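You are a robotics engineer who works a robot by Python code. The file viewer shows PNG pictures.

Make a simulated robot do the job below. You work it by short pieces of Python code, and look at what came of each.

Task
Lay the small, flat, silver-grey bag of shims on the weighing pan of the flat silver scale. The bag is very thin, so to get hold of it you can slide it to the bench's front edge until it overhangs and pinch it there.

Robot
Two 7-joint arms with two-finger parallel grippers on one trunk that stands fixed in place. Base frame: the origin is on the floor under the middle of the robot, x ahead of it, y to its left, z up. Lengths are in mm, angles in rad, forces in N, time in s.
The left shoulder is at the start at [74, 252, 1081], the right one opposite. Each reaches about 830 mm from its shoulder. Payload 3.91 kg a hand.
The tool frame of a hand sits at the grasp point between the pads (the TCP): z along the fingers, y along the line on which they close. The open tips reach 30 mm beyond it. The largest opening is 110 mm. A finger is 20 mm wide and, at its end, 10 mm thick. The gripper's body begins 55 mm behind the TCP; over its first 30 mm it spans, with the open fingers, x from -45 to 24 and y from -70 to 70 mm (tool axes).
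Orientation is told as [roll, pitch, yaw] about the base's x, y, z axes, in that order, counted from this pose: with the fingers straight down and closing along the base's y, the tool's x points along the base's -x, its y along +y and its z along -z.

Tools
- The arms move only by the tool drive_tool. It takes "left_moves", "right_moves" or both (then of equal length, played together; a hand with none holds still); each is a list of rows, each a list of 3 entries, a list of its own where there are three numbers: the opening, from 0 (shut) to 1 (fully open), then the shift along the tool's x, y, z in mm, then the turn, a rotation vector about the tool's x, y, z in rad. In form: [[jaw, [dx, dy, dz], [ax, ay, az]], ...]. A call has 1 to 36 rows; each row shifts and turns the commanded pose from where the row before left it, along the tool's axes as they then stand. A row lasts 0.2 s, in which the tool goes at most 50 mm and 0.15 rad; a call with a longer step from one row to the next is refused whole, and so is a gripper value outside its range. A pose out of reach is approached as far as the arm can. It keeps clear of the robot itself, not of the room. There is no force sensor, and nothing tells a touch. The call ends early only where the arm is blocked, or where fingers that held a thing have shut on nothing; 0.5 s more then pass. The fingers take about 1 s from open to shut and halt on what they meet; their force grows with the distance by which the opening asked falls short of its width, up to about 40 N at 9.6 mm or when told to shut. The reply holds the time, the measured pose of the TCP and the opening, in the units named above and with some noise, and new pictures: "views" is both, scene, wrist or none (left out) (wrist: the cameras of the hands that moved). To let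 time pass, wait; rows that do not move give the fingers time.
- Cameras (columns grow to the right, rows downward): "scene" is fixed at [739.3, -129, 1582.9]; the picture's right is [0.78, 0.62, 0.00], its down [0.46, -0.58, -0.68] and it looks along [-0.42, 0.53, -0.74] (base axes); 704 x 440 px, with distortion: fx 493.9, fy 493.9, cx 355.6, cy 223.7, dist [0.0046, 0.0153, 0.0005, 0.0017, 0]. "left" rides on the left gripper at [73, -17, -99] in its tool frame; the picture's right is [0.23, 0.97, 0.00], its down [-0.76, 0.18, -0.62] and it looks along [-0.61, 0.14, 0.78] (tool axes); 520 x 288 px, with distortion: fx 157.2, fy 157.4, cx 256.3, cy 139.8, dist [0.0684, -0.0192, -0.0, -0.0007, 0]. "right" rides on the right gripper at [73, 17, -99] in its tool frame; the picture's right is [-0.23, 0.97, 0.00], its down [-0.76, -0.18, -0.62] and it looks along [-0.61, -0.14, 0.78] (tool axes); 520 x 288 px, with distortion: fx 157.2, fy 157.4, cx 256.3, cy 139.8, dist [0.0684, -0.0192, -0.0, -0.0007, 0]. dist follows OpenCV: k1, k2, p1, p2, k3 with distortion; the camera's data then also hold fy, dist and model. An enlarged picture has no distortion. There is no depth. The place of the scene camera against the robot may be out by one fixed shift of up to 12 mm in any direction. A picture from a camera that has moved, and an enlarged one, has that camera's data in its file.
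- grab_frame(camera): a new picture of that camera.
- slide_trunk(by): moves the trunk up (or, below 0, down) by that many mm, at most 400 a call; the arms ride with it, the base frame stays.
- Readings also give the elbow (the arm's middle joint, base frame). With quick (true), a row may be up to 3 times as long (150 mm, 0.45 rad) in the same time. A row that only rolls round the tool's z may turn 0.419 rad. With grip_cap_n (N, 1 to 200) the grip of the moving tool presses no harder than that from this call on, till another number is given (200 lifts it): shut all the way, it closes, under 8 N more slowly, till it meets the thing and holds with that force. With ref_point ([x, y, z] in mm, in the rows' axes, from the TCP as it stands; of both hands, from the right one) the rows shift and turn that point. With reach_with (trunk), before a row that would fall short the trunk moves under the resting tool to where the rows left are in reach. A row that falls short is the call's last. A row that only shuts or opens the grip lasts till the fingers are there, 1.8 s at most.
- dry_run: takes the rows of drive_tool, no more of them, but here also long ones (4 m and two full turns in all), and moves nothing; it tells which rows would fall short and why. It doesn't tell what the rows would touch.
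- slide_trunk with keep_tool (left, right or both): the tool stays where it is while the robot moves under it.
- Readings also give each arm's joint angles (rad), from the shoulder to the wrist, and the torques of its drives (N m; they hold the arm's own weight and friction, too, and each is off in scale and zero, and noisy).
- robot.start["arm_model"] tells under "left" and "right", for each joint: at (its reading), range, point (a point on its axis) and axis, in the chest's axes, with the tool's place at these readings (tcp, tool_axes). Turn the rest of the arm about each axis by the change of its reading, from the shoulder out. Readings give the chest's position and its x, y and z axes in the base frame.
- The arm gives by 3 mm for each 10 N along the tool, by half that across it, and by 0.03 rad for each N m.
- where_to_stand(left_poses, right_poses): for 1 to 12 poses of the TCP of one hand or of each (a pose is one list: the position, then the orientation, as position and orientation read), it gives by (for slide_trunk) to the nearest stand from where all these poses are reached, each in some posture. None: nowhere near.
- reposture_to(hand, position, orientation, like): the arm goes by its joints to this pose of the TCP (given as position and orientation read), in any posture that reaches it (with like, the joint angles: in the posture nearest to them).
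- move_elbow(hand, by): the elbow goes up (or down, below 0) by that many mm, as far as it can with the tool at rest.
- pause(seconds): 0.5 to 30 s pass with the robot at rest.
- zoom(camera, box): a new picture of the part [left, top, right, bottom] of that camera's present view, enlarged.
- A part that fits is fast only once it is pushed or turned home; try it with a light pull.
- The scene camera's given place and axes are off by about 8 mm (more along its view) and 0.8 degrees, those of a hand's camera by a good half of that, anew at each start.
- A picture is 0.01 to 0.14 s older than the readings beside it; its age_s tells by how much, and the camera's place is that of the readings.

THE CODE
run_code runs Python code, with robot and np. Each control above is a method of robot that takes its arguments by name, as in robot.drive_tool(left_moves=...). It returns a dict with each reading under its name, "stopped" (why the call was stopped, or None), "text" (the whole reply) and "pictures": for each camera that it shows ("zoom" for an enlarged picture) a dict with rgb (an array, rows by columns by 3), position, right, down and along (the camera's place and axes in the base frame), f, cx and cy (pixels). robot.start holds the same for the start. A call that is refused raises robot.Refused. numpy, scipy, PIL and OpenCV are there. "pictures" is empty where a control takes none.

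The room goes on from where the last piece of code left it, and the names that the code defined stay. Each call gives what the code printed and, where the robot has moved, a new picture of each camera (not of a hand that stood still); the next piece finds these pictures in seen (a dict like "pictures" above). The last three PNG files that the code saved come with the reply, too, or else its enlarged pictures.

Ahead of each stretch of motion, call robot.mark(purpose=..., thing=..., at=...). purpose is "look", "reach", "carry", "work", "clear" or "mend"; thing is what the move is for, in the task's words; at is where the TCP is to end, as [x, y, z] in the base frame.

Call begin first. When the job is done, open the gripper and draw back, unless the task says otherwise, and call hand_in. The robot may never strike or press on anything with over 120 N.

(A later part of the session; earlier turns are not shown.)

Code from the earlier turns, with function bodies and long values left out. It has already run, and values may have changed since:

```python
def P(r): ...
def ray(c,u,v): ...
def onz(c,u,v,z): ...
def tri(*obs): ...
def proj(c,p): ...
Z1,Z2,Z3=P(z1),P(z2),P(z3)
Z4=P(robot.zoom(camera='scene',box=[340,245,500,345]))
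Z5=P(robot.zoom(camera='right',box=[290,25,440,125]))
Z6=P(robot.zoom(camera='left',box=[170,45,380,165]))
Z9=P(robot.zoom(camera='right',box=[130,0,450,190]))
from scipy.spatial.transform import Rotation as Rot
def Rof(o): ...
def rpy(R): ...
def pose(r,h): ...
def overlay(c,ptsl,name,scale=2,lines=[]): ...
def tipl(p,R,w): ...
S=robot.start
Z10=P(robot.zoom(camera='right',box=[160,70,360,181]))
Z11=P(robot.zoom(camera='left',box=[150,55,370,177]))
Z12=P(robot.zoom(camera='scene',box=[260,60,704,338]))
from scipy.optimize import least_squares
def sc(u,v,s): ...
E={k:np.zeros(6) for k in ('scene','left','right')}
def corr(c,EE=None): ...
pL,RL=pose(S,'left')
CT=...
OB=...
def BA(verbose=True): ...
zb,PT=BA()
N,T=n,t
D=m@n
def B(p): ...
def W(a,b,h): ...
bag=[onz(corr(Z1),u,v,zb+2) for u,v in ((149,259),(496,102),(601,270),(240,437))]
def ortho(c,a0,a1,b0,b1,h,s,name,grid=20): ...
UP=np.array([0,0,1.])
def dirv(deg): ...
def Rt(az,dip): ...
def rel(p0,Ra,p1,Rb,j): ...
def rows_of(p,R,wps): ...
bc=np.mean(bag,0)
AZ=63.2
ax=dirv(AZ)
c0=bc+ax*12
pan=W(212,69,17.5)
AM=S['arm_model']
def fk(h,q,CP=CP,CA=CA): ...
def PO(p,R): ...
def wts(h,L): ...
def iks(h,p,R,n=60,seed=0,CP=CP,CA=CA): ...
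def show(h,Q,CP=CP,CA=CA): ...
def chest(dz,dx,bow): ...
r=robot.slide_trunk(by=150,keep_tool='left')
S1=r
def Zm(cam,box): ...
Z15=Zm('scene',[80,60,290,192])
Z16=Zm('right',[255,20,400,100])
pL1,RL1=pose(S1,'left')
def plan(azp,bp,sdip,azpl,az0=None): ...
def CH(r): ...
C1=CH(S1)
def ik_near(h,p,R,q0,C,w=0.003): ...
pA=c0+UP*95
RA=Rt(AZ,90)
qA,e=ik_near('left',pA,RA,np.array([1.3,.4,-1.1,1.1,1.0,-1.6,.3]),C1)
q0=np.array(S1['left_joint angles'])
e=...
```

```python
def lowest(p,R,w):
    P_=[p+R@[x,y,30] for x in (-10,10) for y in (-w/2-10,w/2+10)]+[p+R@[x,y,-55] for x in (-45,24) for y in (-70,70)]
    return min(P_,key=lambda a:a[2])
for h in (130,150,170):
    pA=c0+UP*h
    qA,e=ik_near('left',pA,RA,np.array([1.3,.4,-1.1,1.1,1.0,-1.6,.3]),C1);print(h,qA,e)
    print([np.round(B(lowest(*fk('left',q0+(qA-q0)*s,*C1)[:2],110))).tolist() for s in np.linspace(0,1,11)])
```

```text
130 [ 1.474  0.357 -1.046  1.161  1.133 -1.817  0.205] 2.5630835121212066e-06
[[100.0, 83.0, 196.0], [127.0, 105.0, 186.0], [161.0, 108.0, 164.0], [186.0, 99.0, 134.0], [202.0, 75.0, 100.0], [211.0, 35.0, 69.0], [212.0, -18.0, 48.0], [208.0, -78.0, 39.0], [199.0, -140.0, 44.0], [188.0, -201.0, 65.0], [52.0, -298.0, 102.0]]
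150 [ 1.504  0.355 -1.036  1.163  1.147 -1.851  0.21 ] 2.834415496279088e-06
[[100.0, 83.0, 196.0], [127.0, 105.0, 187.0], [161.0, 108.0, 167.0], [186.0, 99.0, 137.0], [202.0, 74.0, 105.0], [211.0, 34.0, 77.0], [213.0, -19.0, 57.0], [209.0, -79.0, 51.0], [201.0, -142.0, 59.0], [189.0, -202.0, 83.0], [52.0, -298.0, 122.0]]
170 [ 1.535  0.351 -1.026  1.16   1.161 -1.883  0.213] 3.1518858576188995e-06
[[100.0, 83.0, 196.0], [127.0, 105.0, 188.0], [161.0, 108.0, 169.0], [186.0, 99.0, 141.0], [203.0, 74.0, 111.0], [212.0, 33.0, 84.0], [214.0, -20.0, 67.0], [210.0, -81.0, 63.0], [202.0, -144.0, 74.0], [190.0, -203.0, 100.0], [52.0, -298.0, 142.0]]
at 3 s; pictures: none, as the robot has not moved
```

```python
pA=c0+UP*160
qA,e=ik_near('left',pA,RA,np.array([1.3,.4,-1.1,1.1,1.0,-1.6,.3]),C1)
robot.mark(purpose='reach',thing='bag of shims',at=[float(x) for x in c0+UP*30])
r=robot.reposture_to(hand='left',position=pA.tolist(),orientation=rpy(RA).tolist(),like=qA.tolist());print(r['text'],pA,rpy(RA))
S2=r
```

```text
clock: 7.2
left_position: [584.9, 178.0, 1065.4]
left_orientation: [-0.002, -0.001, -0.468]
left_grip_width: 109.9
left_joint angles: [1.508, 0.34, -0.998, 1.15, 1.124, -1.881, 0.199]
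left_joint torques: [22.2, -1.23, 9.54, 2.59, -0.09, -0.07, -0.01]
left_elbow: [332.2, 340.5, 1172.8]
right_position: [426.8, 71.7, 1342.3]
right_orientation: [0.003, 0.003, 0.003]
right_grip_width: 110.0
right_joint angles: [2.234, -0.14, -1.258, 0.962, -1.307, 2.014, -1.909]
right_joint torques: [18.68, 3.93, 5.93, -1.95, 0.03, -0.08, -0.03]
right_elbow: [307.2, -177.2, 1394.5]
trunk travel left (down, up): [-495.0, 19.0]
chest position: [1.0, -0.2, 1247.3]
chest axes: [[0.9787, -0.0001, -0.2052], [0.0, 1.0, -0.0001], [0.2052, 0.0001, 0.9787]] [ 583.637  177.334 1064.32 ] [ 0.     0.    -0.468]
at 7 s; pictures: scene, left
```

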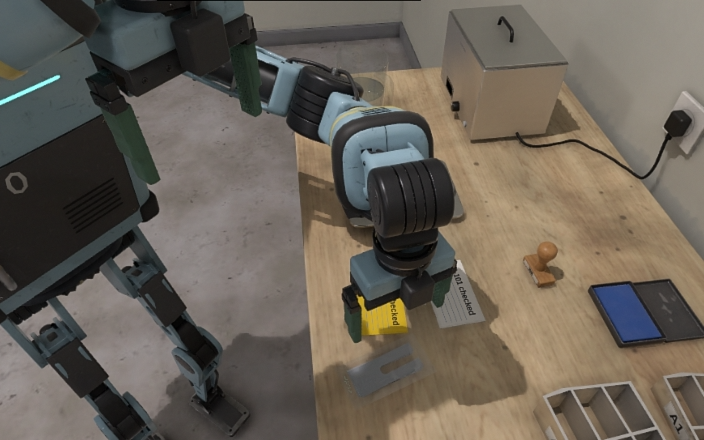

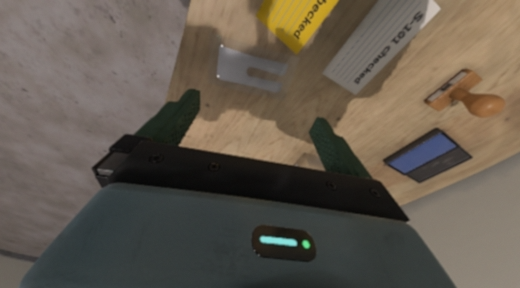

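```python
Z17=Zm('scene',[335,265,475,353]);Z18=Zm('left',[165,0,375,116])
overlay(corr(Z17),[],'a.png',2,tipl(*pose(S2,'left'),110))
overlay(corr(Z18),list(PT.values()),'b.png',3)
pL2,RL2=pose(S2,'left')
for a in ((45,-300,90,45),(35,-300,90,45),(28,-290,90,28),(20,-290,90,20)):
    print(a,robot.dry_run(left_moves=rows_of(pL2,RL2,plan(*a)))['text'])
for k in range(3):
    g_=robot.grab_frame(camera='left');print(g_.keys(),P(g_)['position'],P(g_)['along'])
```

```text
(45, -300, 90, 45) left hand would fall short: row 6, 7, 8, 9, 10, 11 (row 6: the arm would meet the robot's body; short by 20.0 mm and 0.279 rad; another posture of the arm reaches the last pose; with reach_with the robot looks for a place from which the rows are in reach)
(35, -300, 90, 45) left hand would fall short: row 6, 7, 8, 9, 10, 11 (row 6: the arm would meet the robot's body; short by 14.0 mm and 0.192 rad; another posture of the arm reaches the last pose; with reach_with the robot looks for a place from which the rows are in reach)
(28, -290, 90, 28) left hand would fall short: row 6, 7, 8, 9, 10, 11 (row 6: joint 3, 6 at its end (1 is at the shoulder); short by 11.0 mm and 0.157 rad; another posture of the arm reaches the last pose; with reach_with the robot looks for a place from which the rows are in reach)
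(20, -290, 90, 20) every row is in reach
dict_keys(['stopped', 'text', 'taken', 'pictures']) [ 511.8  195.  1163.9] [ 0.605 -0.148 -0.783]
dict_keys(['stopped', 'text', 'taken', 'pictures']) [ 511.8  195.  1163.9] [ 0.605 -0.148 -0.783]
dict_keys(['stopped', 'text', 'taken', 'pictures']) [ 511.8  195.  1163.9] [ 0.605 -0.148 -0.783]
at 7 s; pictures: scene, a.png, b.png
```

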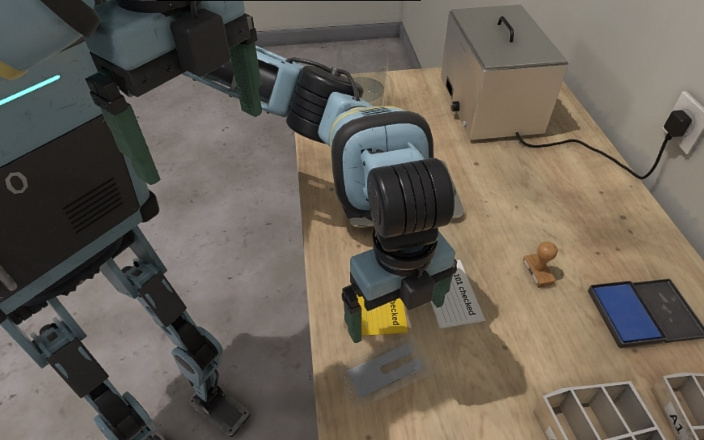

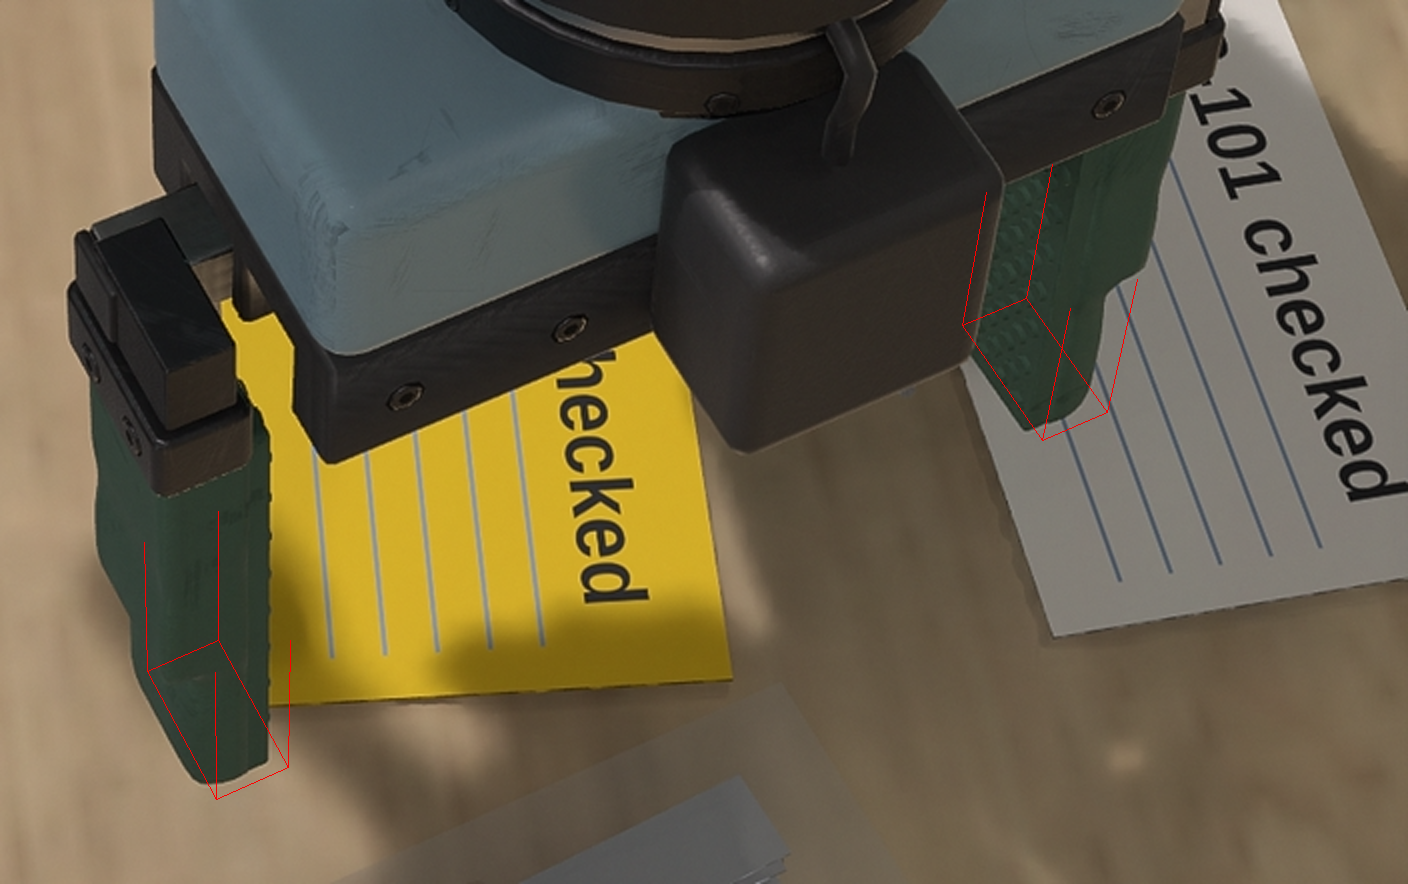

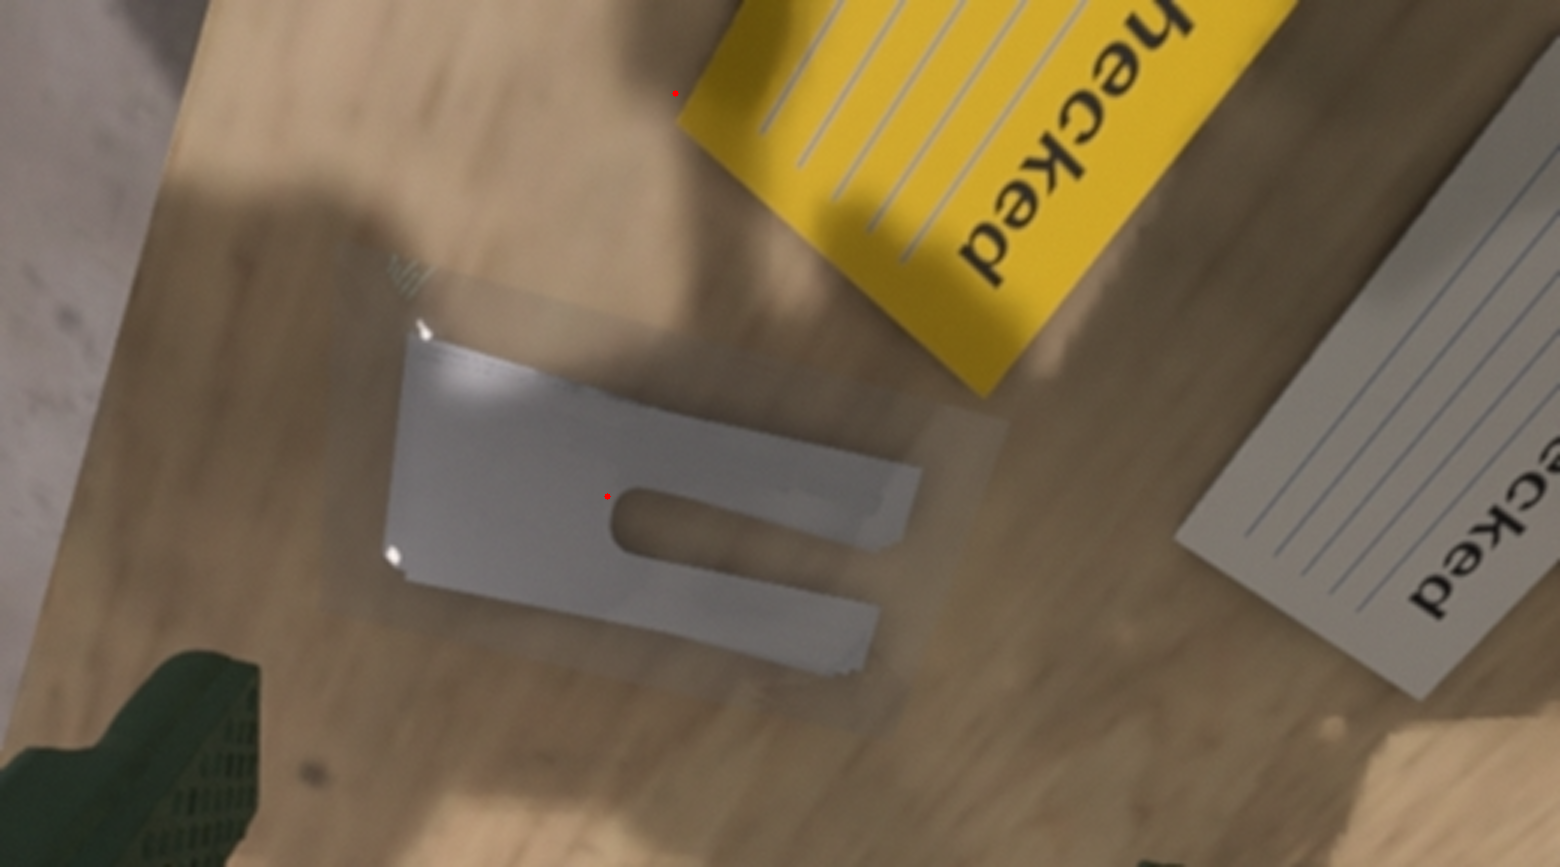

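```python
# per-reading nuisance: a small rigid error of the hand pose
HP={'L0':pose(S,'left'),'R0':pose(S,'right'),'R1':pose(S1,'right'),'L2':pose(S2,'left')}
for Z in (Z3,Z5,Z9,Z10): Z['hp']='R0'
for Z in (Z6,Z11): Z['hp']='L0'
Z16['hp']='R1';Z18['hp']='L2'
CT2=[(c,u,v,'L0' if p is pL else 'R0',w,sx,sy) for c,u,v,p,R,w,sx,sy in CT]
CT2+=[(Z15,*sc(1088,349,2),'R1',110,1,1),(Z15,*sc(1181,397,2),'R1',110,-1,1),(Z15,*sc(551,815,2),'R1',110,-1,-1),
 (Z17,*sc(267,762,2),'L2',110,-1,-1),(Z17,*sc(1025,432,2),'L2',110,-1,1)]
def add(n,c,u,v,s,h=0.5):
    OB.setdefault(n,(h,[]))[1].append((c,*sc(u,v,s)))
add('y_br',Z4,299.5,387,1);add('w_bl',Z4,440,368,1);add('w_br',Z4,640,334.5,1)
for n,u,v in (('y_tl',851,88),('y_tr',1029,289),('y_bl',491,513),('y_br',665,668),('w_tl',1117,365),('w_tr',1295,508),('w_bl',785,753),('w_br',955,863),('knot',1072,155),('slot',406,738)): add(n,Z16,u,v,3)
for n,u,v in (('y_bl',676,122),('y_br',984,399),('w_bl',1174,538),('w_br',1421,700),('slot',611,514)): add(n,Z18,u,v,3)
add('s1',Z1,476,143,1,None);add('s1',Z18,922,467,3);add('s1',Z16,619,709,3)
add('s2',Z1,522,209,1,None);add('s2',Z18,880,606,3);add('s2',Z16,581,798,3)
add('bfl',Z1,496,102,1,None);add('bfl',Z18,1008,421,3);add('bfl',Z16,678,682,3)
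NU={}
def corr(c,EE=None,nu=None):
    e=(EE or E)[c['id']]; M=np.c_[c['right'],c['down'],c['along']]
    d=dict(c); d['position']=c['position']+M@e[:3]; M2=M@Rot.from_rotvec(e[3:]).as_matrix()
    nu=nu or NU
    if c.get('hp') in nu:
        x=nu[c['hp']];Q=Rot.from_rotvec(x[3:]).as_matrix();p=HP[c['hp']][0]
        d['position']=p+x[:3]+Q@(d['position']-p);M2=Q@M2
    d['right'],d['down'],d['along']=M2.T; return d
def BA(verbose=True):
    names=list(OB);hs=list(HP); x0=list(E['scene'])+list(E['left'])+list(E['right'])+[902,0,0]
    for n in names: x0+=list(tri(*[(corr(o[0]),o[1],o[2]) for o in OB[n][1]])[0])
    k0=len(x0);x0+=[0]*(6*len(hs))+[0,0,0]
    def unp(x):
        return {k:x[6*i:6*i+6] for i,k in enumerate(('scene','left','right'))},{h:x[k0+6*i:k0+6*i+6]+(np.r_[x[-3:],0,0,0] if h[0]=='R' else 0) for i,h in enumerate(hs)}
    def res(x,show=False):
        EE,nu=unp(x);cc={}
        def C_(c):
            if id(c) not in cc: cc[id(c)]=corr(c,EE,nu)
            return cc[id(c)]
        r=list(EE['scene']/[9,9,11,.01,.01,.01])+list(EE['left']/[3,3,4,.006,.006,.006])+list(EE['right']/[3,3,4,.006,.006,.006])+[x[19]/.7,x[20]/.5]
        r+=list(x[k0:-3]/np.tile([.6,.6,.6,.003,.003,.003],len(hs)))+list(x[-3:]/1.5)
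        for c,u,v,h,w,sx,sy in CT2:
            p,R=HP[h];q=p+nu[h][:3]+Rot.from_rotvec(nu[h][3:]).apply(R@[sx*(10+x[20]),sy*w/2,30+x[19]]); d=np.linalg.norm(q-c['position'])
            e=(proj(C_(c),q)-[u,v])/c['f']*d
            if show and c['id']=='scene': print('ct',c['id'],h,e)
            r+=list(e/(0.4 if c['id']=='scene' else 0.3))
        for i,n in enumerate(names):
            q=x[21+3*i:24+3*i];h,obs=OB[n]
            if h is not None: r.append((q[2]-x[18]-h)/(0.1+h*.6))
            es=[]
            for c,u,v in obs:
                d=np.linalg.norm(q-c['position']);e=(proj(C_(c),q)-[u,v])/c['f']*d
                r+=list(e/((0.4 if c['id']=='scene' else 0.2+d*.001)*(3 if n=='stamp' else 1)));es.append(np.round(e,1).tolist())
            if show: print(n,q,es)
        return np.array(r)
    s=least_squares(res,np.array(x0,float),x_scale='jac')
    EE,nu=unp(s.x);E.update(EE);NU.update(nu)
    if verbose: res(s.x,True)
    C=np.linalg.inv(s.jac.T@s.jac)
    print(E,NU,'zb',s.x[18],'+-',C[18,18]**.5,s.x[19:21],'cost',s.cost,len(s.fun)-len(s.x))
    return s.x[18],{n:s.x[21+3*i:24+3*i] for i,n in enumerate(names)}
zb,PT=BA()
def reframe():
    global N,T,D,bag,bc
    e=np.array([onz(corr(Z1),38,0,zb),onz(corr(Z1),71,441,zb),onz(corr(Z12),*sc(123,330,2),zb),onz(corr(Z12),*sc(134,490,2),zb),onz(corr(Z18),*sc(211,0,3),zb),onz(corr(Z18),*sc(40,612,3),zb)])
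    m=e[:4].mean(0);u,s,vt=np.linalg.svd(e[:4]-m);T=vt[0]*np.sign(vt[0][1]);N=np.array([T[1],-T[0],0]);D=m@N;print(N,e@N)
    bag=[onz(corr(Z1),u,v,zb+1.5) for u,v in ((149,259),(496,102),(601,270),(240,437))];bc=np.mean(bag,0);print([B(p) for p in bag],bc,B(bc))
reframe()
```

```text
ct scene L0 [-0.187  0.08 ]
ct scene L0 [-0.13  -0.019]
ct scene L0 [ 0.167 -0.248]
ct scene R0 [0.178 0.556]
ct scene R0 [-0.25   0.124]
ct scene R0 [ 0.177 -0.376]
ct scene R1 [-0.201  0.026]
ct scene R1 [-0.123 -0.119]
ct scene R1 [ 0.224 -0.103]
ct scene L2 [ 0.342 -0.32 ]
ct scene L2 [-0.222  0.072]
y_tl [432.249 285.303 902.816] [[0.4, 0.0], [-0.1, 0.0], [-0.1, -1.4], [0.2, 0.6]]
y_tr [489.237 334.669 902.754] [[0.4, 0.1], [-0.8, -1.6], [0.3, 0.7], [-0.3, 0.4]]
y_bl [514.729 190.123 902.463] [[0.3, -0.1], [-0.9, 0.7], [-0.1, -0.0], [0.1, -0.5]]
w_tl [513.897 360.65  902.716] [[0.1, 0.1], [-0.1, -0.5], [0.4, -0.1], [-0.4, 0.2]]
w_tr [564.043 416.916 902.45 ] [[0.0, -0.1], [-0.1, 0.6], [-0.2, -0.9]]
knot [459.489 341.912 901.959] [[-0.5, -0.3], [0.6, 0.6], [-0.1, 0.6], [-0.4, 0.0]]
knot2 [401.439 334.713 901.949] [[-0.3, -0.4], [0.4, 0.3], [-0.7, 0.6]]
slot [574.832 160.987 905.328] [[0.1, 0.3], [0.7, -0.3], [1.1, -0.6], [-0.6, 0.0]]
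T [367.021 387.553 919.777] [[-0.1, 0.0], [0.1, 0.1]]
d1 [299.719 438.754 919.247] [[0.2, -0.1], [-0.2, -0.2]]
d2 [316.122 455.312 919.128] [[-0.0, 0.0], [0.0, 0.0]]
d3 [358.105 413.783 918.826] [[0.0, -0.0], [-0.0, -0.0]]
d4 [341.144 397.212 918.64 ] [[-0.1, 0.0], [0.1, 0.1]]
stamp [683.739 475.988 957.277] [[-0.2, 0.5], [1.0, 0.3]]
y_br [571.955 239.433 902.505] [[-0.1, 0.1], [-0.1, 0.2], [0.2, -0.0]]
w_bl [607.815 276.417 902.57 ] [[0.0, 0.2], [-0.0, 0.3], [0.1, -0.3]]
w_br [658.1   332.305 902.573] [[0.1, 0.1], [-0.2, -0.1], [0.1, -0.2]]
s1 [581.455 225.665 902.936] [[0.1, -0.0], [-0.1, -0.0], [0.2, -0.1]]
s2 [607.874 213.699 903.253] [[-0.3, 0.1], [0.2, 0.3], [0.6, -0.3]]
bfl [577.529 244.03  901.421] [[-0.3, 0.1], [0.3, 0.2], [0.4, -0.1]]
{'scene': array([16.184,  0.425, -8.509,  0.003,  0.005,  0.017]), 'left': array([-2.313,  3.894, -2.286,  0.005, -0.001, -0.003]), 'right': array([-3.892, -1.216, -5.151, -0.004,  0.   , -0.005])} {'L0': array([ 0.675, -0.364, -0.073, -0.001, -0.003, -0.001]), 'R0': array([ 0.811,  1.098, -0.071,  0.001,  0.001,  0.001]), 'R1': array([ 1.842,  1.459, -1.285,  0.001, -0.002,  0.   ]), 'L2': array([-0.943,  0.139,  0.177,  0.004,  0.004,  0.001])} zb 901.9875067046632 +- 1.2186463550147086 [ 0.275 -0.417] cost 44.93292632365566 108
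[0.706 0.708 0.   ] [421.47  421.161 421.488 420.687 422.692 422.827]
[array([  30.82 , -280.968,    1.5  ]), array([ 159.22, -237.86,    1.5 ]), array([ 180.952, -305.143,    1.5  ]), array([  53.525, -345.304,    1.5  ])] [579.283 167.208 903.488] [ 106.129 -292.319    1.5  ]
at 7 s; pictures: none, as the robot has not moved
```

```python
from scipy.spatial.transform import Slerp
from scipy.ndimage import gaussian_filter1d
CMD={'p':pA.copy(),'R':RA.copy(),'j':1.0}
def mkrows(wps,v=35,w=0.12,smooth=0.0,start=None,nmin=2):
    st=start or CMD
    Ps=[st['p']]+[a[0] for a in wps];Rs=Rot.from_matrix([st['R']]+[a[1] for a in wps]);Js=[st['j']]+[a[2] for a in wps]
    L=[max(np.linalg.norm(Ps[i+1]-Ps[i])/v,(Rs[i].inv()*Rs[i+1]).magnitude()/w,abs(Js[i+1]-Js[i])/0.2,1e-3) for i in range(len(wps))]
    s=np.r_[0,np.cumsum(L)];tot=s[-1];ramp=min(2.5,tot);n=max(nmin,int(np.ceil(tot+ramp)))
    tt=np.linspace(0,1,400);vel=np.minimum(1,np.minimum(tt,1-tt)/(ramp/(tot+ramp)));u=np.cumsum(vel);u=(u-u[0])/(u[-1]-u[0])*tot
    u=np.clip(u,0,tot)
    PP=np.array([np.interp(u,s,np.array(Ps)[:,k]) for k in range(3)]).T
    RV=(Rs[0].inv()*Slerp(s,Rs)(u)).as_rotvec();JJ=np.interp(u,s,Js)
    if smooth:
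        def sm(X):
            Y=np.r_[2*X[0]-X[:0:-1],X,2*X[-1]-X[-2::-1]];return gaussian_filter1d(Y,smooth*400/n,axis=0)[399:799]
        PP,RV=sm(PP),sm(RV)
    idx=np.round(np.linspace(0,399,n+1)).astype(int)[1:]
    path=[(PP[i],(Rs[0]*Rot.from_rotvec(RV[i])).as_matrix(),float(np.clip(JJ[i],0,1))) for i in idx]
    return rows_of(st['p'],st['R'],path),path
def go(wps,extra={},**k):
    global last
    rows,path=mkrows(wps,**k)
    d=robot.dry_run(left_moves=rows)['text']
    if 'every row' not in d: print('NOT MOVED',d);return None
    r=robot.drive_tool(left_moves=rows,**extra);last=r
    CMD['p'],CMD['R'],CMD['j']=path[-1]
    p,R=pose(r,'left')
    print('rows',len(rows),'stopped',r['stopped'],'B',B(p),'err',p-CMD['p'],Rot.from_matrix(R@CMD['R'].T).as_rotvec(),'w',r['left_grip_width'],'\n q',r['left_joint angles'],'tq',r['left_joint torques'],'elb',B(np.array(r['left_elbow'])),'chest',r['chest position'])
    return r
c0=bc+ax*14;c0[2]=zb
robot.mark(purpose='reach',thing='bag of shims',at=[float(x) for x in c0+UP*31])
r=go([(c0+UP*38,RA,.25)],v=28)
S3=r
Z19=Zm('scene',[320,310,460,398]);Z20=Zm('left',[170,50,350,150])
```

```text
rows 7 stopped None B [ 118.87  -288.399   37.512] err [-0.096 -0.704 -0.488] [-0.001  0.007 -0.   ] w 28.1 
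 q [1.347, 0.326, -1.08, 1.061, 1.052, -1.653, 0.145] tq [21.93, -0.67, 9.74, 3.77, -0.15, -0.03, 0.03] elb [ 44.377  10.628 218.612] chest [0.9, -0.4, 1247.2]
at 9 s; pictures: scene, left, 330_zoom.png, 331_zoom.png
```

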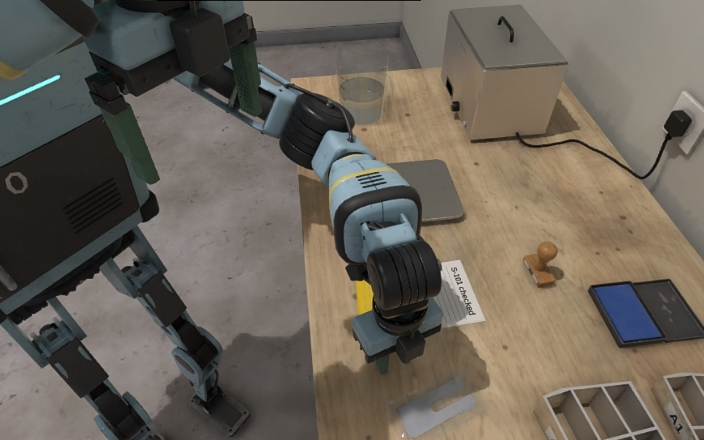

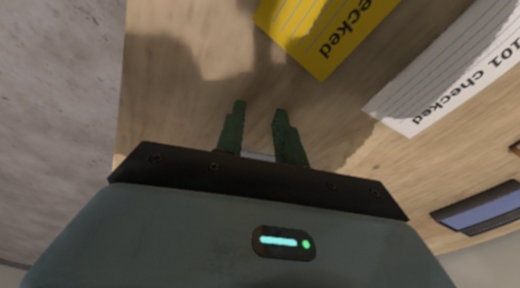

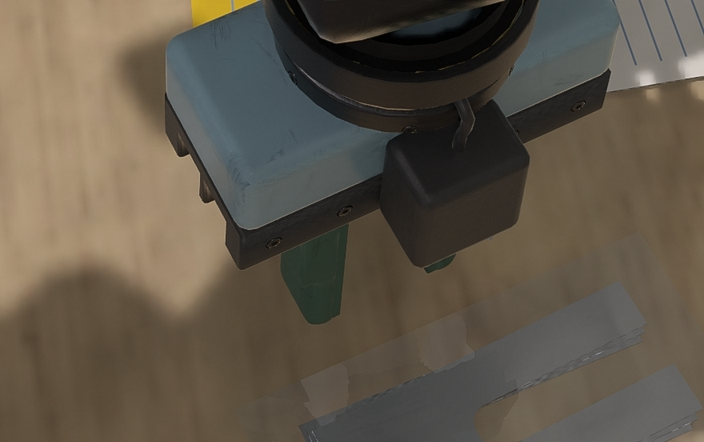

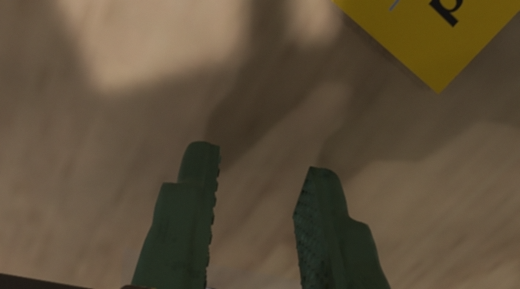

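```python
Z21=Zm('scene',[370,352,510,440]);Z22=Zm('right',[235,60,345,121]);Z22['hp']='R1'
HP['L3']=pose(S3,'left');Z23=Zm('left',[100,0,440,188]);Z23['hp']='L3';Z20['hp']='L3'
overlay(corr(Z21),[],'a.png',2)
ortho(Z21,40,260,-450,-250,2,4,'b.png')
overlay(corr(Z23),list(PT.values()),'c.png',3,tipl(*pose(S3,'left'),28))
```

```text
at 9 s; pictures: a.png, b.png, c.png
```

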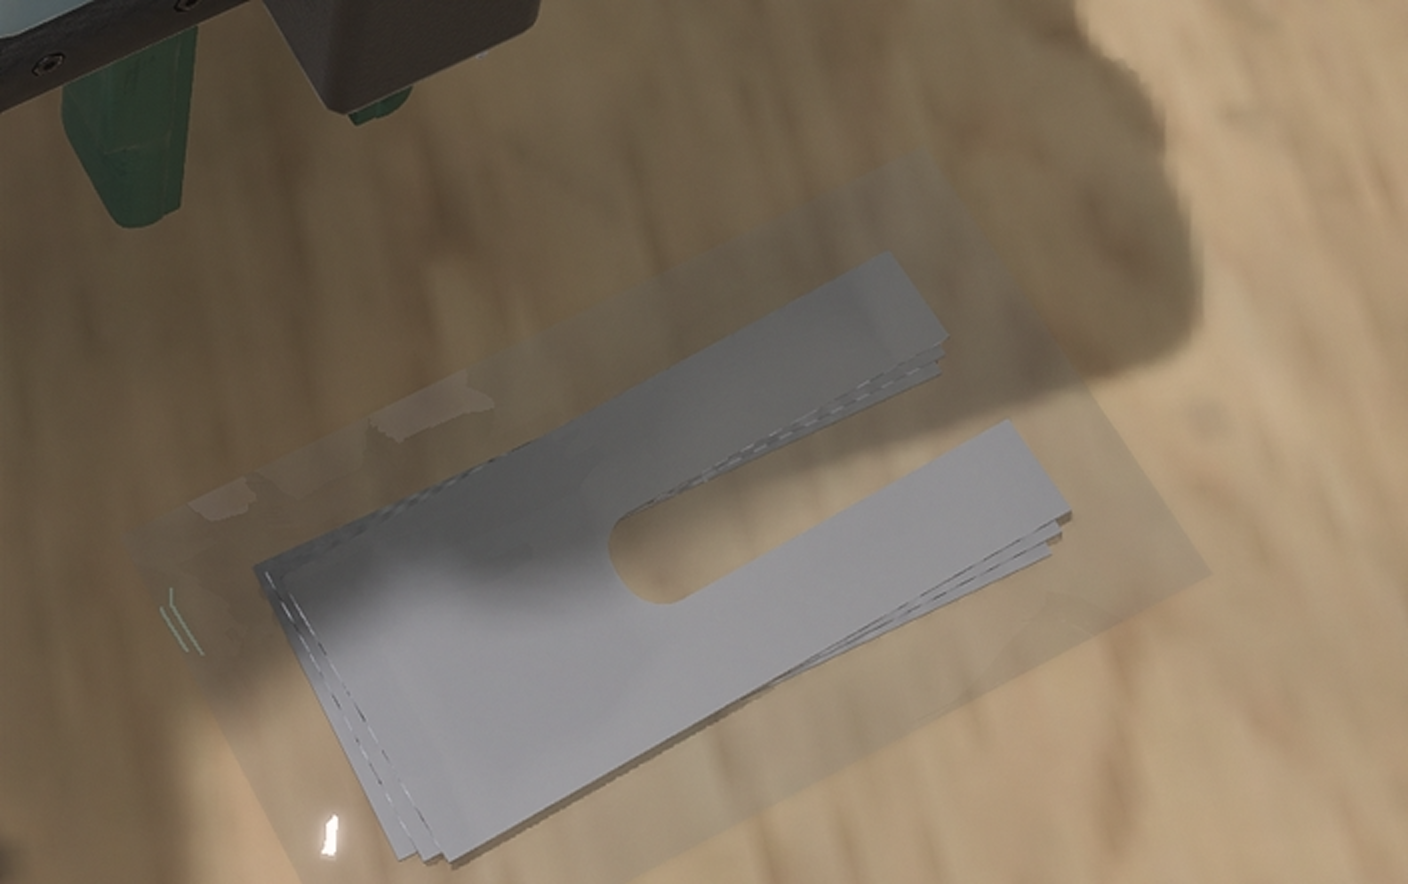

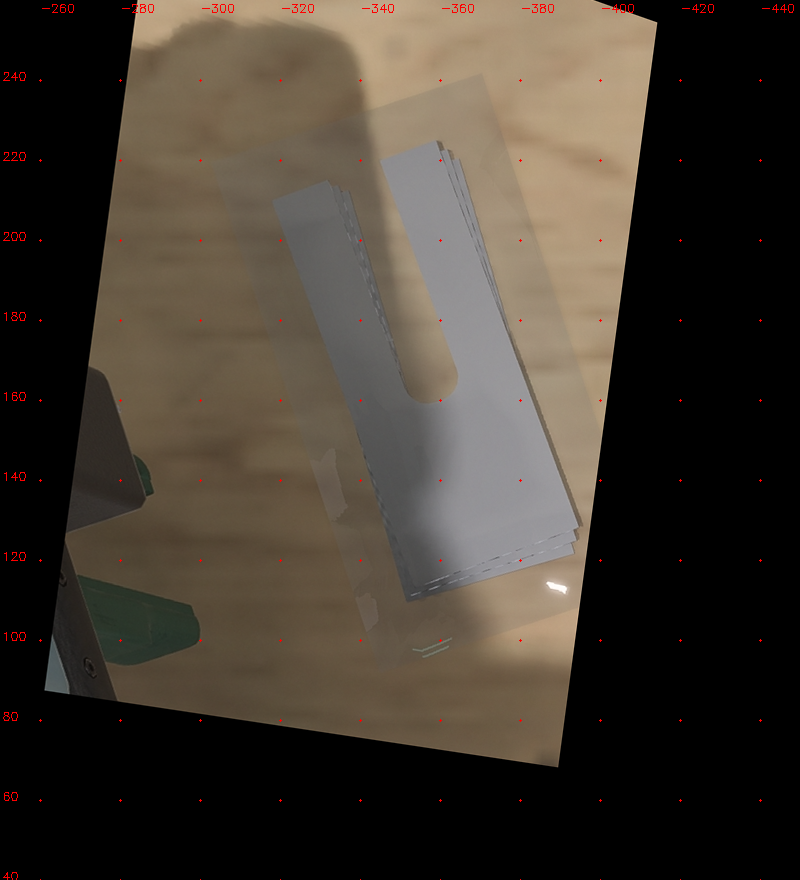

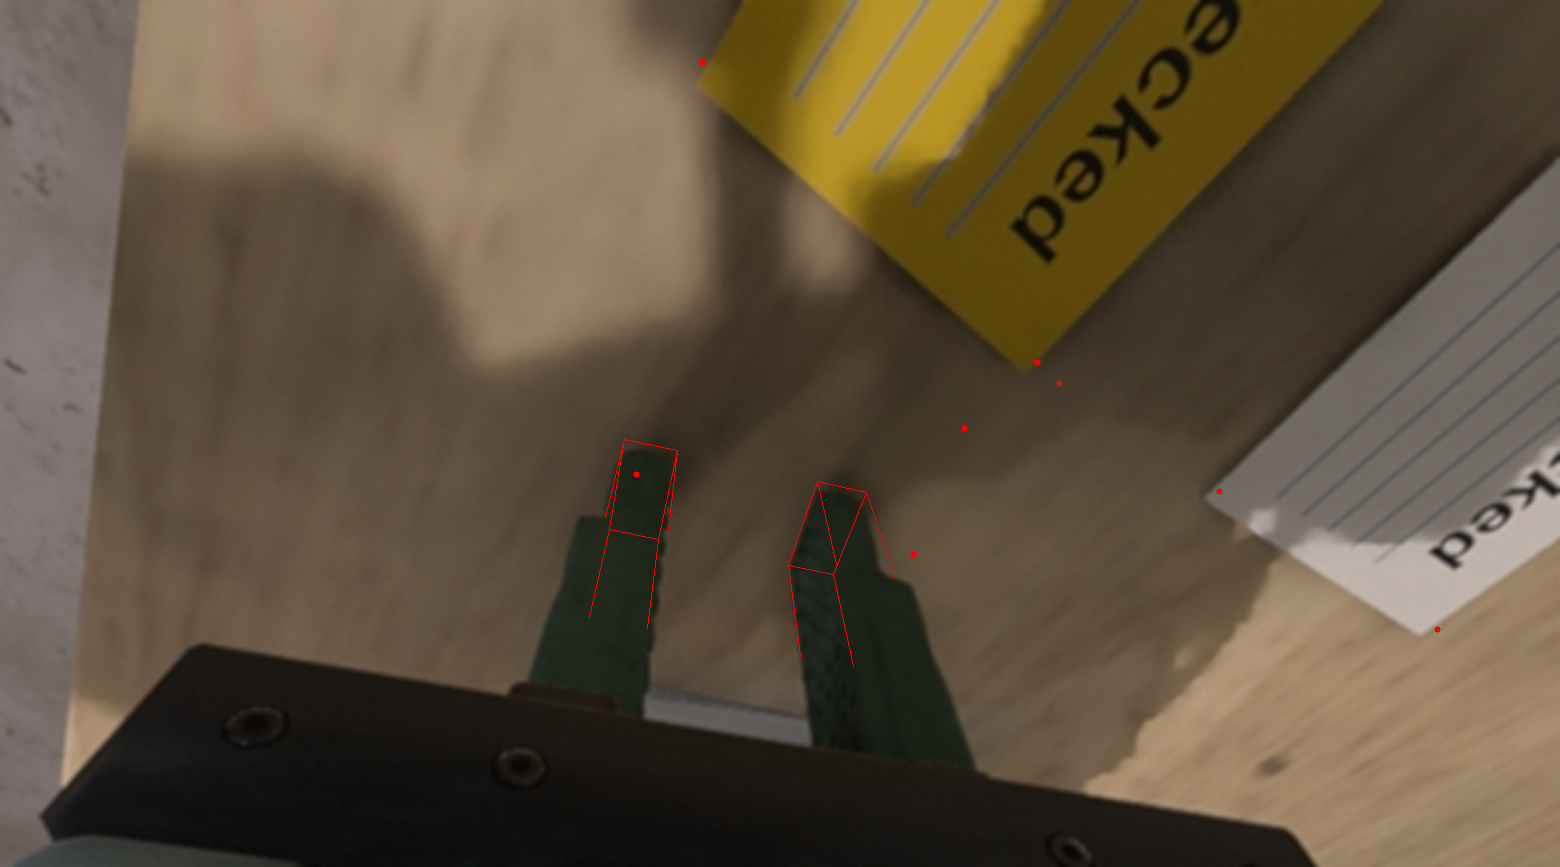

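```python
for n,u,v in (('y_bl',695,84),('y_br',1025,375),('w_bl',1204,497),('w_br',1421,636)): add(n,Z23,u,v,3)
CT2+=[(Z21,*sc(181,208,2),'L3',28,-1,-1),(Z21,*sc(356,126,2),'L3',28,-1,1),(Z20,220,145.5,'L3',28,1,-1),(Z20,309.5,166,'L3',28,1,1),(Z20,293,216,'L3',28,-1,1)]
zb,PT=BA(False);reframe()
print([B(onz(corr(Z23),*sc(u,v,3),zb)) for u,v in ((140,0),(62,780))])
sh_=np.mean([onz(corr(Z21),*sc(*n_,2),zb+2)-onz(corr(Z1),*o_,zb+2) for o_,n_ in (((476,143),(889,250)),((522,209),(1007,419)),((546,246),(1072,513)),((601,270),(1212,573)))],0);print(sh_)
bc0=bc+sh_;print(bc0,B(bc0))
def Rl(az,lean): return Rt(az,90)@Rot.from_euler('y',-np.radians(lean)).as_matrix()
print(Rl(63,20))
TIP=np.array([9.6,0,30.2])
def press(c,az,lean,h,j=.25):
    R=Rl(az,lean);q=c+dirv(az)*14;q[2]=zb+h;return (q-R@TIP,R,j)
def plan2(azp,bp,lean,azpl,mid=0):
    bc1=W(24,bp,1.5);a1=dirv(azp);g=bc1-a1*67.5
    return [press(bc0,AZ,lean,12),press(bc0,AZ,lean,0),press(bc1,azp,lean,0),press(bc1,azp,lean,25),
     (g-a1*30+UP*40,Rt(azp+mid,45),.3),(g-a1*60,Rt(azp,0),.3),(g,Rt(azp,0),.3),(g+UP*80,Rt(azp,0),.3),
     (pan-dirv(azpl)*60+UP*90,Rt(azpl,20),.3),(pan-dirv(azpl)*60+UP*40,Rt(azpl,20),.3),(pan-dirv(azpl)*110+UP*30,Rt(azpl,30),.3)]
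for a in ((20,-290,15,20),(20,-290,20,20),(25,-295,20,25),(25,-295,20,25,-20),(30,-295,20,25,-25),(20,-320,20,20),(25,-320,25,25),(15,-300,20,15)):
    print(a,robot.dry_run(left_moves=rows_of(CMD['p'],CMD['R'],plan2(*a)))['text'])
q=np.array(last['left_joint angles'])
for lean in (15,20,25): print(ik_near('left',*press(bc0,AZ,lean,0)[:2],q,C1))
```

```text
{'scene': array([16.825,  0.521, -8.715,  0.003,  0.004,  0.018]), 'left': array([-2.136,  2.858, -2.886,  0.001, -0.001, -0.004]), 'right': array([-3.735, -1.135, -5.328, -0.004, -0.001, -0.005])} {'L0': array([ 0.975, -0.635, -0.335, -0.002, -0.003, -0.002]), 'R0': array([1.308, 0.786, 0.041, 0.   , 0.001, 0.001]), 'R1': array([ 2.418,  1.318, -1.268,  0.   , -0.002,  0.   ]), 'L2': array([-0.632, -0.305,  0.074,  0.002,  0.002,  0.   ]), 'L3': array([-0.753,  0.748,  0.466,  0.003,  0.   ,  0.001])} zb 902.4859386451559 +- 0.9406344022339733 [ 0.08  -0.406] cost 80.3470241110494 126
[0.706 0.708 0.   ] [421.249 420.94  421.267 420.467 422.751 422.635]
[array([  30.8  , -281.655,    1.5  ]), array([ 159.065, -238.682,    1.5  ]), array([ 180.774, -305.9  ,    1.5  ]), array([  53.489, -345.946,    1.5  ])] [579.595 166.395 903.986] [ 106.032 -293.046    1.5  ]
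[array([   4.161, -264.846,    0.   ]), array([   3.991, -461.279,    0.   ])]
[88.79  -2.775  0.   ]
[668.385 163.62  903.986] [ 166.747 -357.892    1.5  ]
[[-0.837  0.454  0.305]
 [ 0.427  0.891 -0.155]
 [-0.342  0.    -0.94 ]]
(20, -290, 15, 20) every row is in reach
(20, -290, 20, 20) every row is in reach
(25, -295, 20, 25) every row is in reach
(25, -295, 20, 25, -20) every row is in reach
(30, -295, 20, 25, -25) every row is in reach
(20, -320, 20, 20) every row is in reach
(25, -320, 25, 25) every row is in reach
(15, -300, 20, 15) every row is in reach
(array([ 1.422,  0.179, -1.045,  0.638,  1.027, -1.284, -0.1  ]), np.float64(2.1699824519265485e-05))
(array([ 1.36 ,  0.265, -1.026,  0.821,  1.002, -1.236, -0.029]), np.float64(9.107514132144201e-06))
(array([ 1.305,  0.329, -1.005,  0.956,  0.974, -1.174,  0.019]), np.float64(5.42912924958273e-06))
at 9 s; pictures: scene
```

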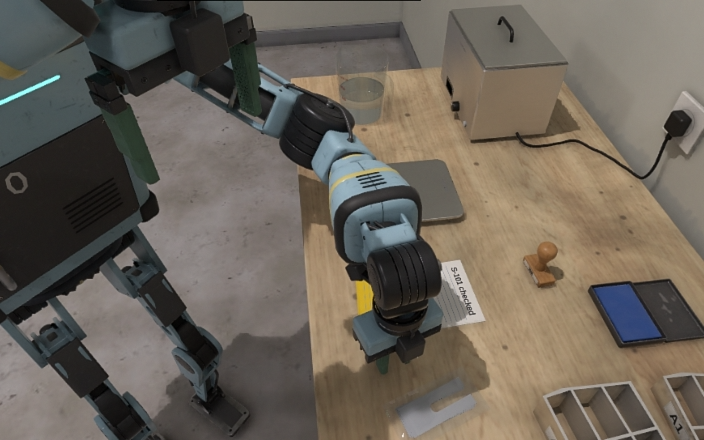

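```python
LEAN=20
tg=press(bc0,AZ,LEAN,6)
robot.mark(purpose='reach',thing='bag of shims',at=[float(x) for x in press(bc0,AZ,LEAN,1)[0]])
mid=((CMD['p']+tg[0])/2+UP*14,Rl(AZ,LEAN/2),.25)
r=go([mid,tg],v=22,smooth=1);S4=r
Z24=Zm('scene',[370,352,510,440]);Z25=Zm('left',[150,30,370,152])
print(B(pose(r,'left')[0]+pose(r,'left')[1]@TIP))
```

```text
rows 7 stopped None B [ 178.704 -351.36    38.614] err [-1.33  -0.006  0.952] [0.    0.002 0.001] w 28.1 
 q [1.36, 0.262, -0.995, 0.829, 0.981, -1.26, -0.031] tq [22.99, -0.64, 7.86, 4.59, -0.12, 0.2, 0.05] elb [ 29.076 -10.429 221.514] chest [0.9, -0.2, 1247.2]
[ 179.064 -352.55     6.949]
at 11 s; pictures: scene, left, 347_zoom.png, 348_zoom.png
```

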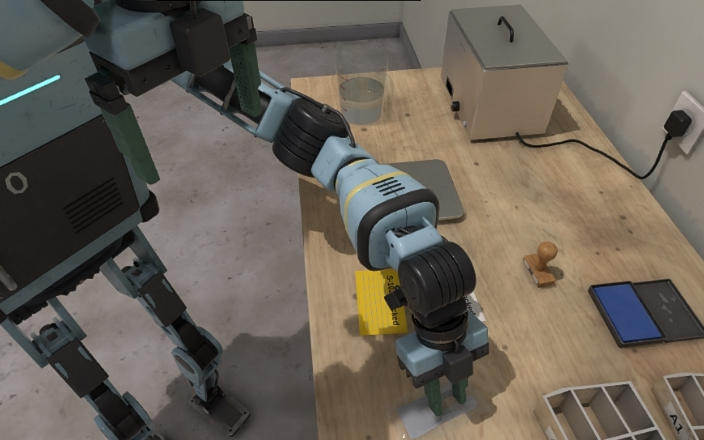

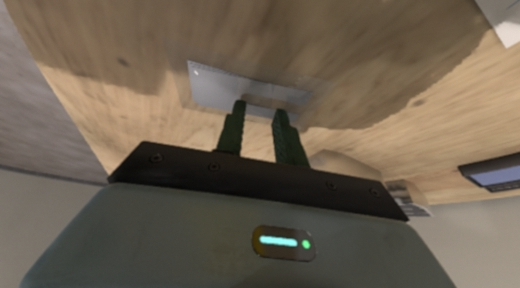

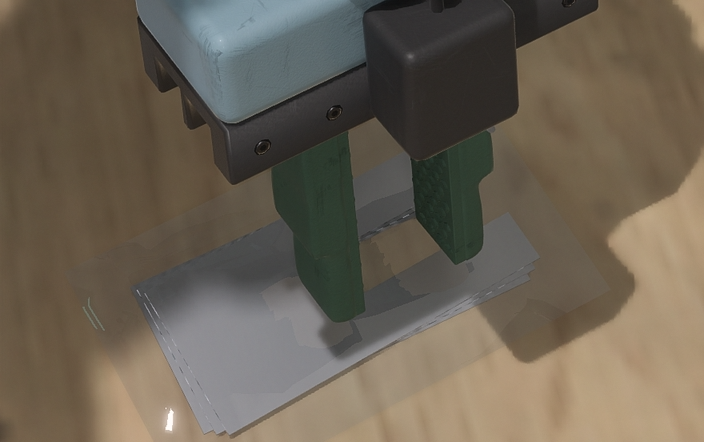

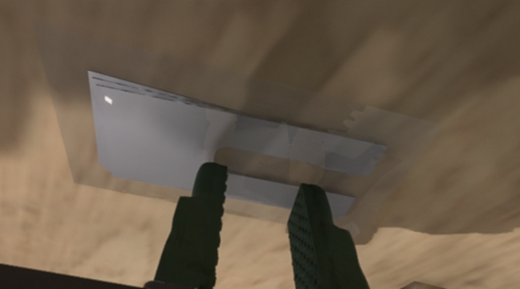

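```python
robot.mark(purpose='work',thing='bag of shims',at=[float(x) for x in press(W(24,-300,0),25,LEAN,0)[0]])
r=go([press(bc0,AZ,LEAN,0)],v=4,nmin=3);S5=r
print(B(pose(r,'left')[0]+pose(r,'left')[1]@TIP))
Z26=Zm('scene',[370,352,510,440]);Z27=Zm('left',[150,30,370,152])
```

```text
rows 3 stopped None B [ 180.119 -351.221   35.814] err [-0.43   1.094  4.152] [-0.001 -0.002 -0.001] w 28.1 
 q [1.358, 0.257, -0.995, 0.819, 0.979, -1.251, -0.038] tq [19.59, -1.66, 6.51, 2.69, -0.01, 0.11, 0.04] elb [ 28.369 -10.569 221.314] chest [-0.7, 0.2, 1246.0]
[ 180.543 -352.523    4.155]
at 12 s; pictures: scene, 352_zoom.png, 353_zoom.png
```

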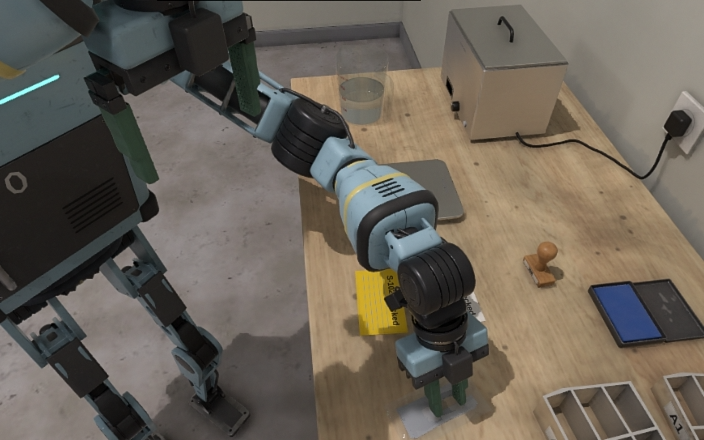

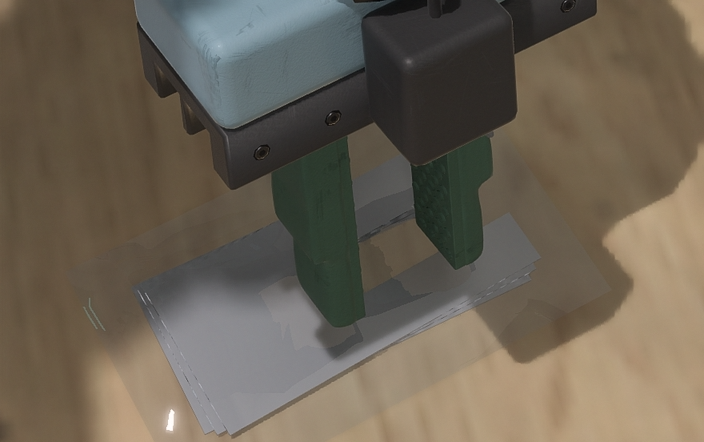

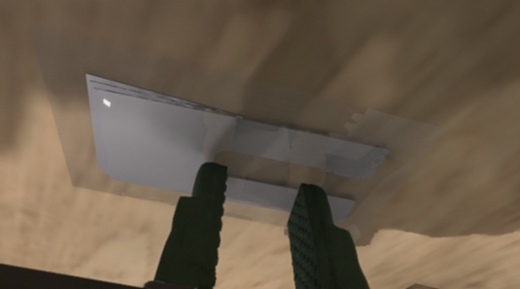

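```python
AZP=26;BP=-300
bc1=W(24,BP,1.5)
f=0.8
r=go([press(bc0+(bc1-bc0)*s*f,AZ+(AZP-AZ)*s,LEAN,0) for s in (.25,.5,.75,1)],v=12,w=.07);S6=r
print(B(pose(r,'left')[0]+pose(r,'left')[1]@TIP))
Z28=Zm('scene',[270,335,430,435]);Z29=Zm('left',[150,30,370,152])
ortho(Z28,-70,130,-400,-200,2,4,'a.png');overlay(Z29,[],'b.png',2)
```

```text
rows 13 stopped None B [  64.78  -314.12    34.014] err [-1.576 -0.444  2.352] [-0.002 -0.005  0.003] w 27.3 
 q [1.23, 0.442, -1.049, 1.351, 1.155, -1.363, -0.374] tq [16.27, -0.06, 8.21, 3.67, 0.28, -0.15, 0.07] elb [ 49.901  54.237 188.214] chest [-0.7, -0.5, 1246.2]
[  64.428 -315.514    2.358]
at 15 s; pictures: scene, left, a.png, b.png
```

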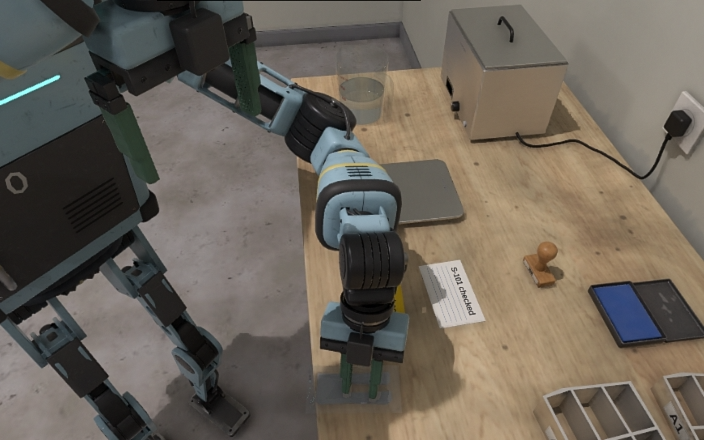

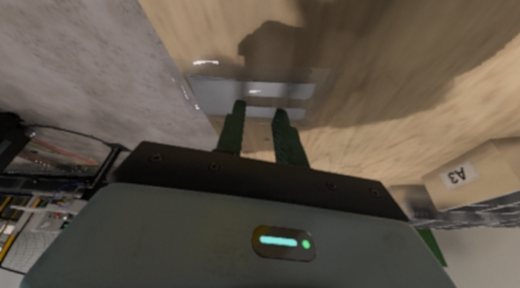

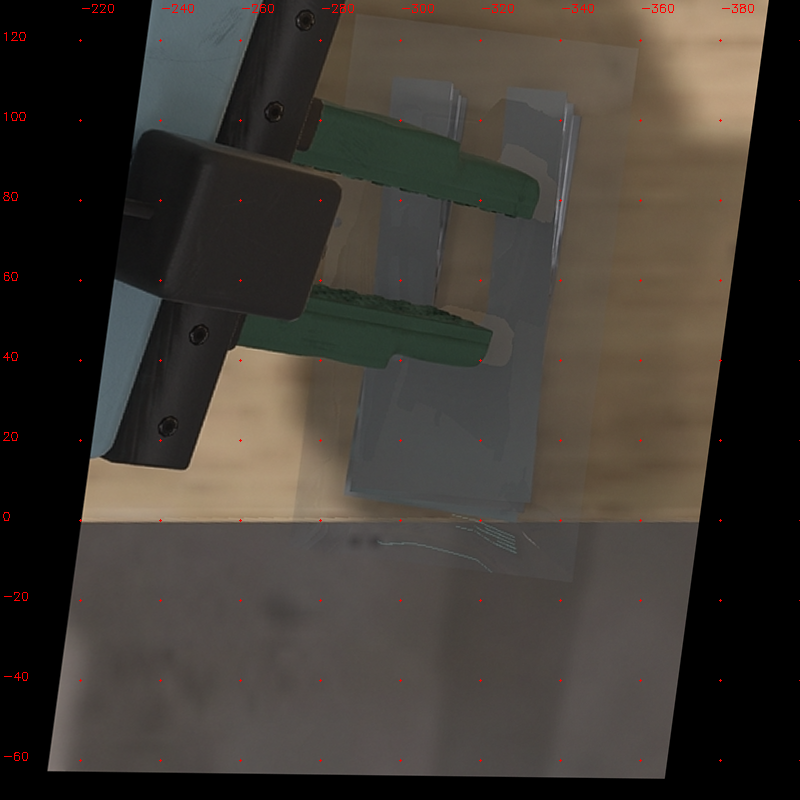

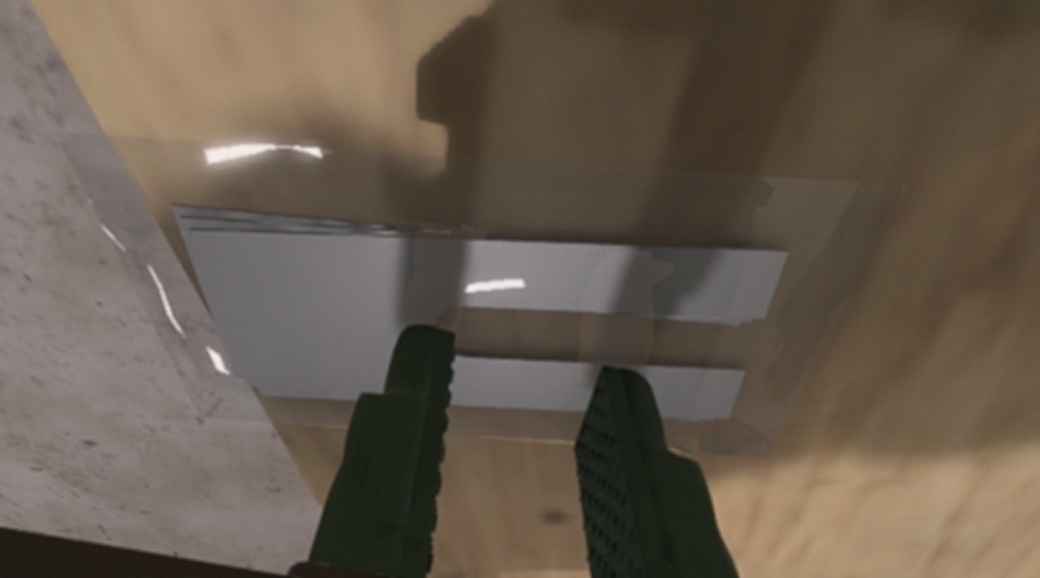

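```python
tipc=CMD['p']+CMD['R']@TIP
Rn=Rl(16,LEAN);tn=tipc-N*32+T*10
robot.mark(purpose='work',thing='bag of shims',at=[float(x) for x in tn-Rn@TIP])
r=go([(tn-Rn@TIP,Rn,.25)],v=9,w=.06);S7=r
print(B(pose(r,'left')[0]+pose(r,'left')[1]@TIP))
Z30=Zm('scene',[260,330,420,430]);Z31=Zm('left',[150,30,370,152])
ortho(Z30,-70,130,-400,-200,2,4,'a.png');overlay(Z31,[],'b.png',2)
```

```text
rows 7 stopped None B [  34.811 -306.434   34.414] err [ 1.284 -0.721  2.752] [-0.001 -0.003  0.002] w 27.3 
 q [1.215, 0.452, -1.063, 1.428, 1.197, -1.396, -0.483] tq [14.36, -0.52, 6.58, 3.58, 0.47, -0.25, 0.05] elb [ 48.423  58.412 185.814] chest [-0.8, -0.6, 1246.2]
[  34.225 -307.674    2.755]
at 16 s; pictures: scene, left, a.png, b.png
```

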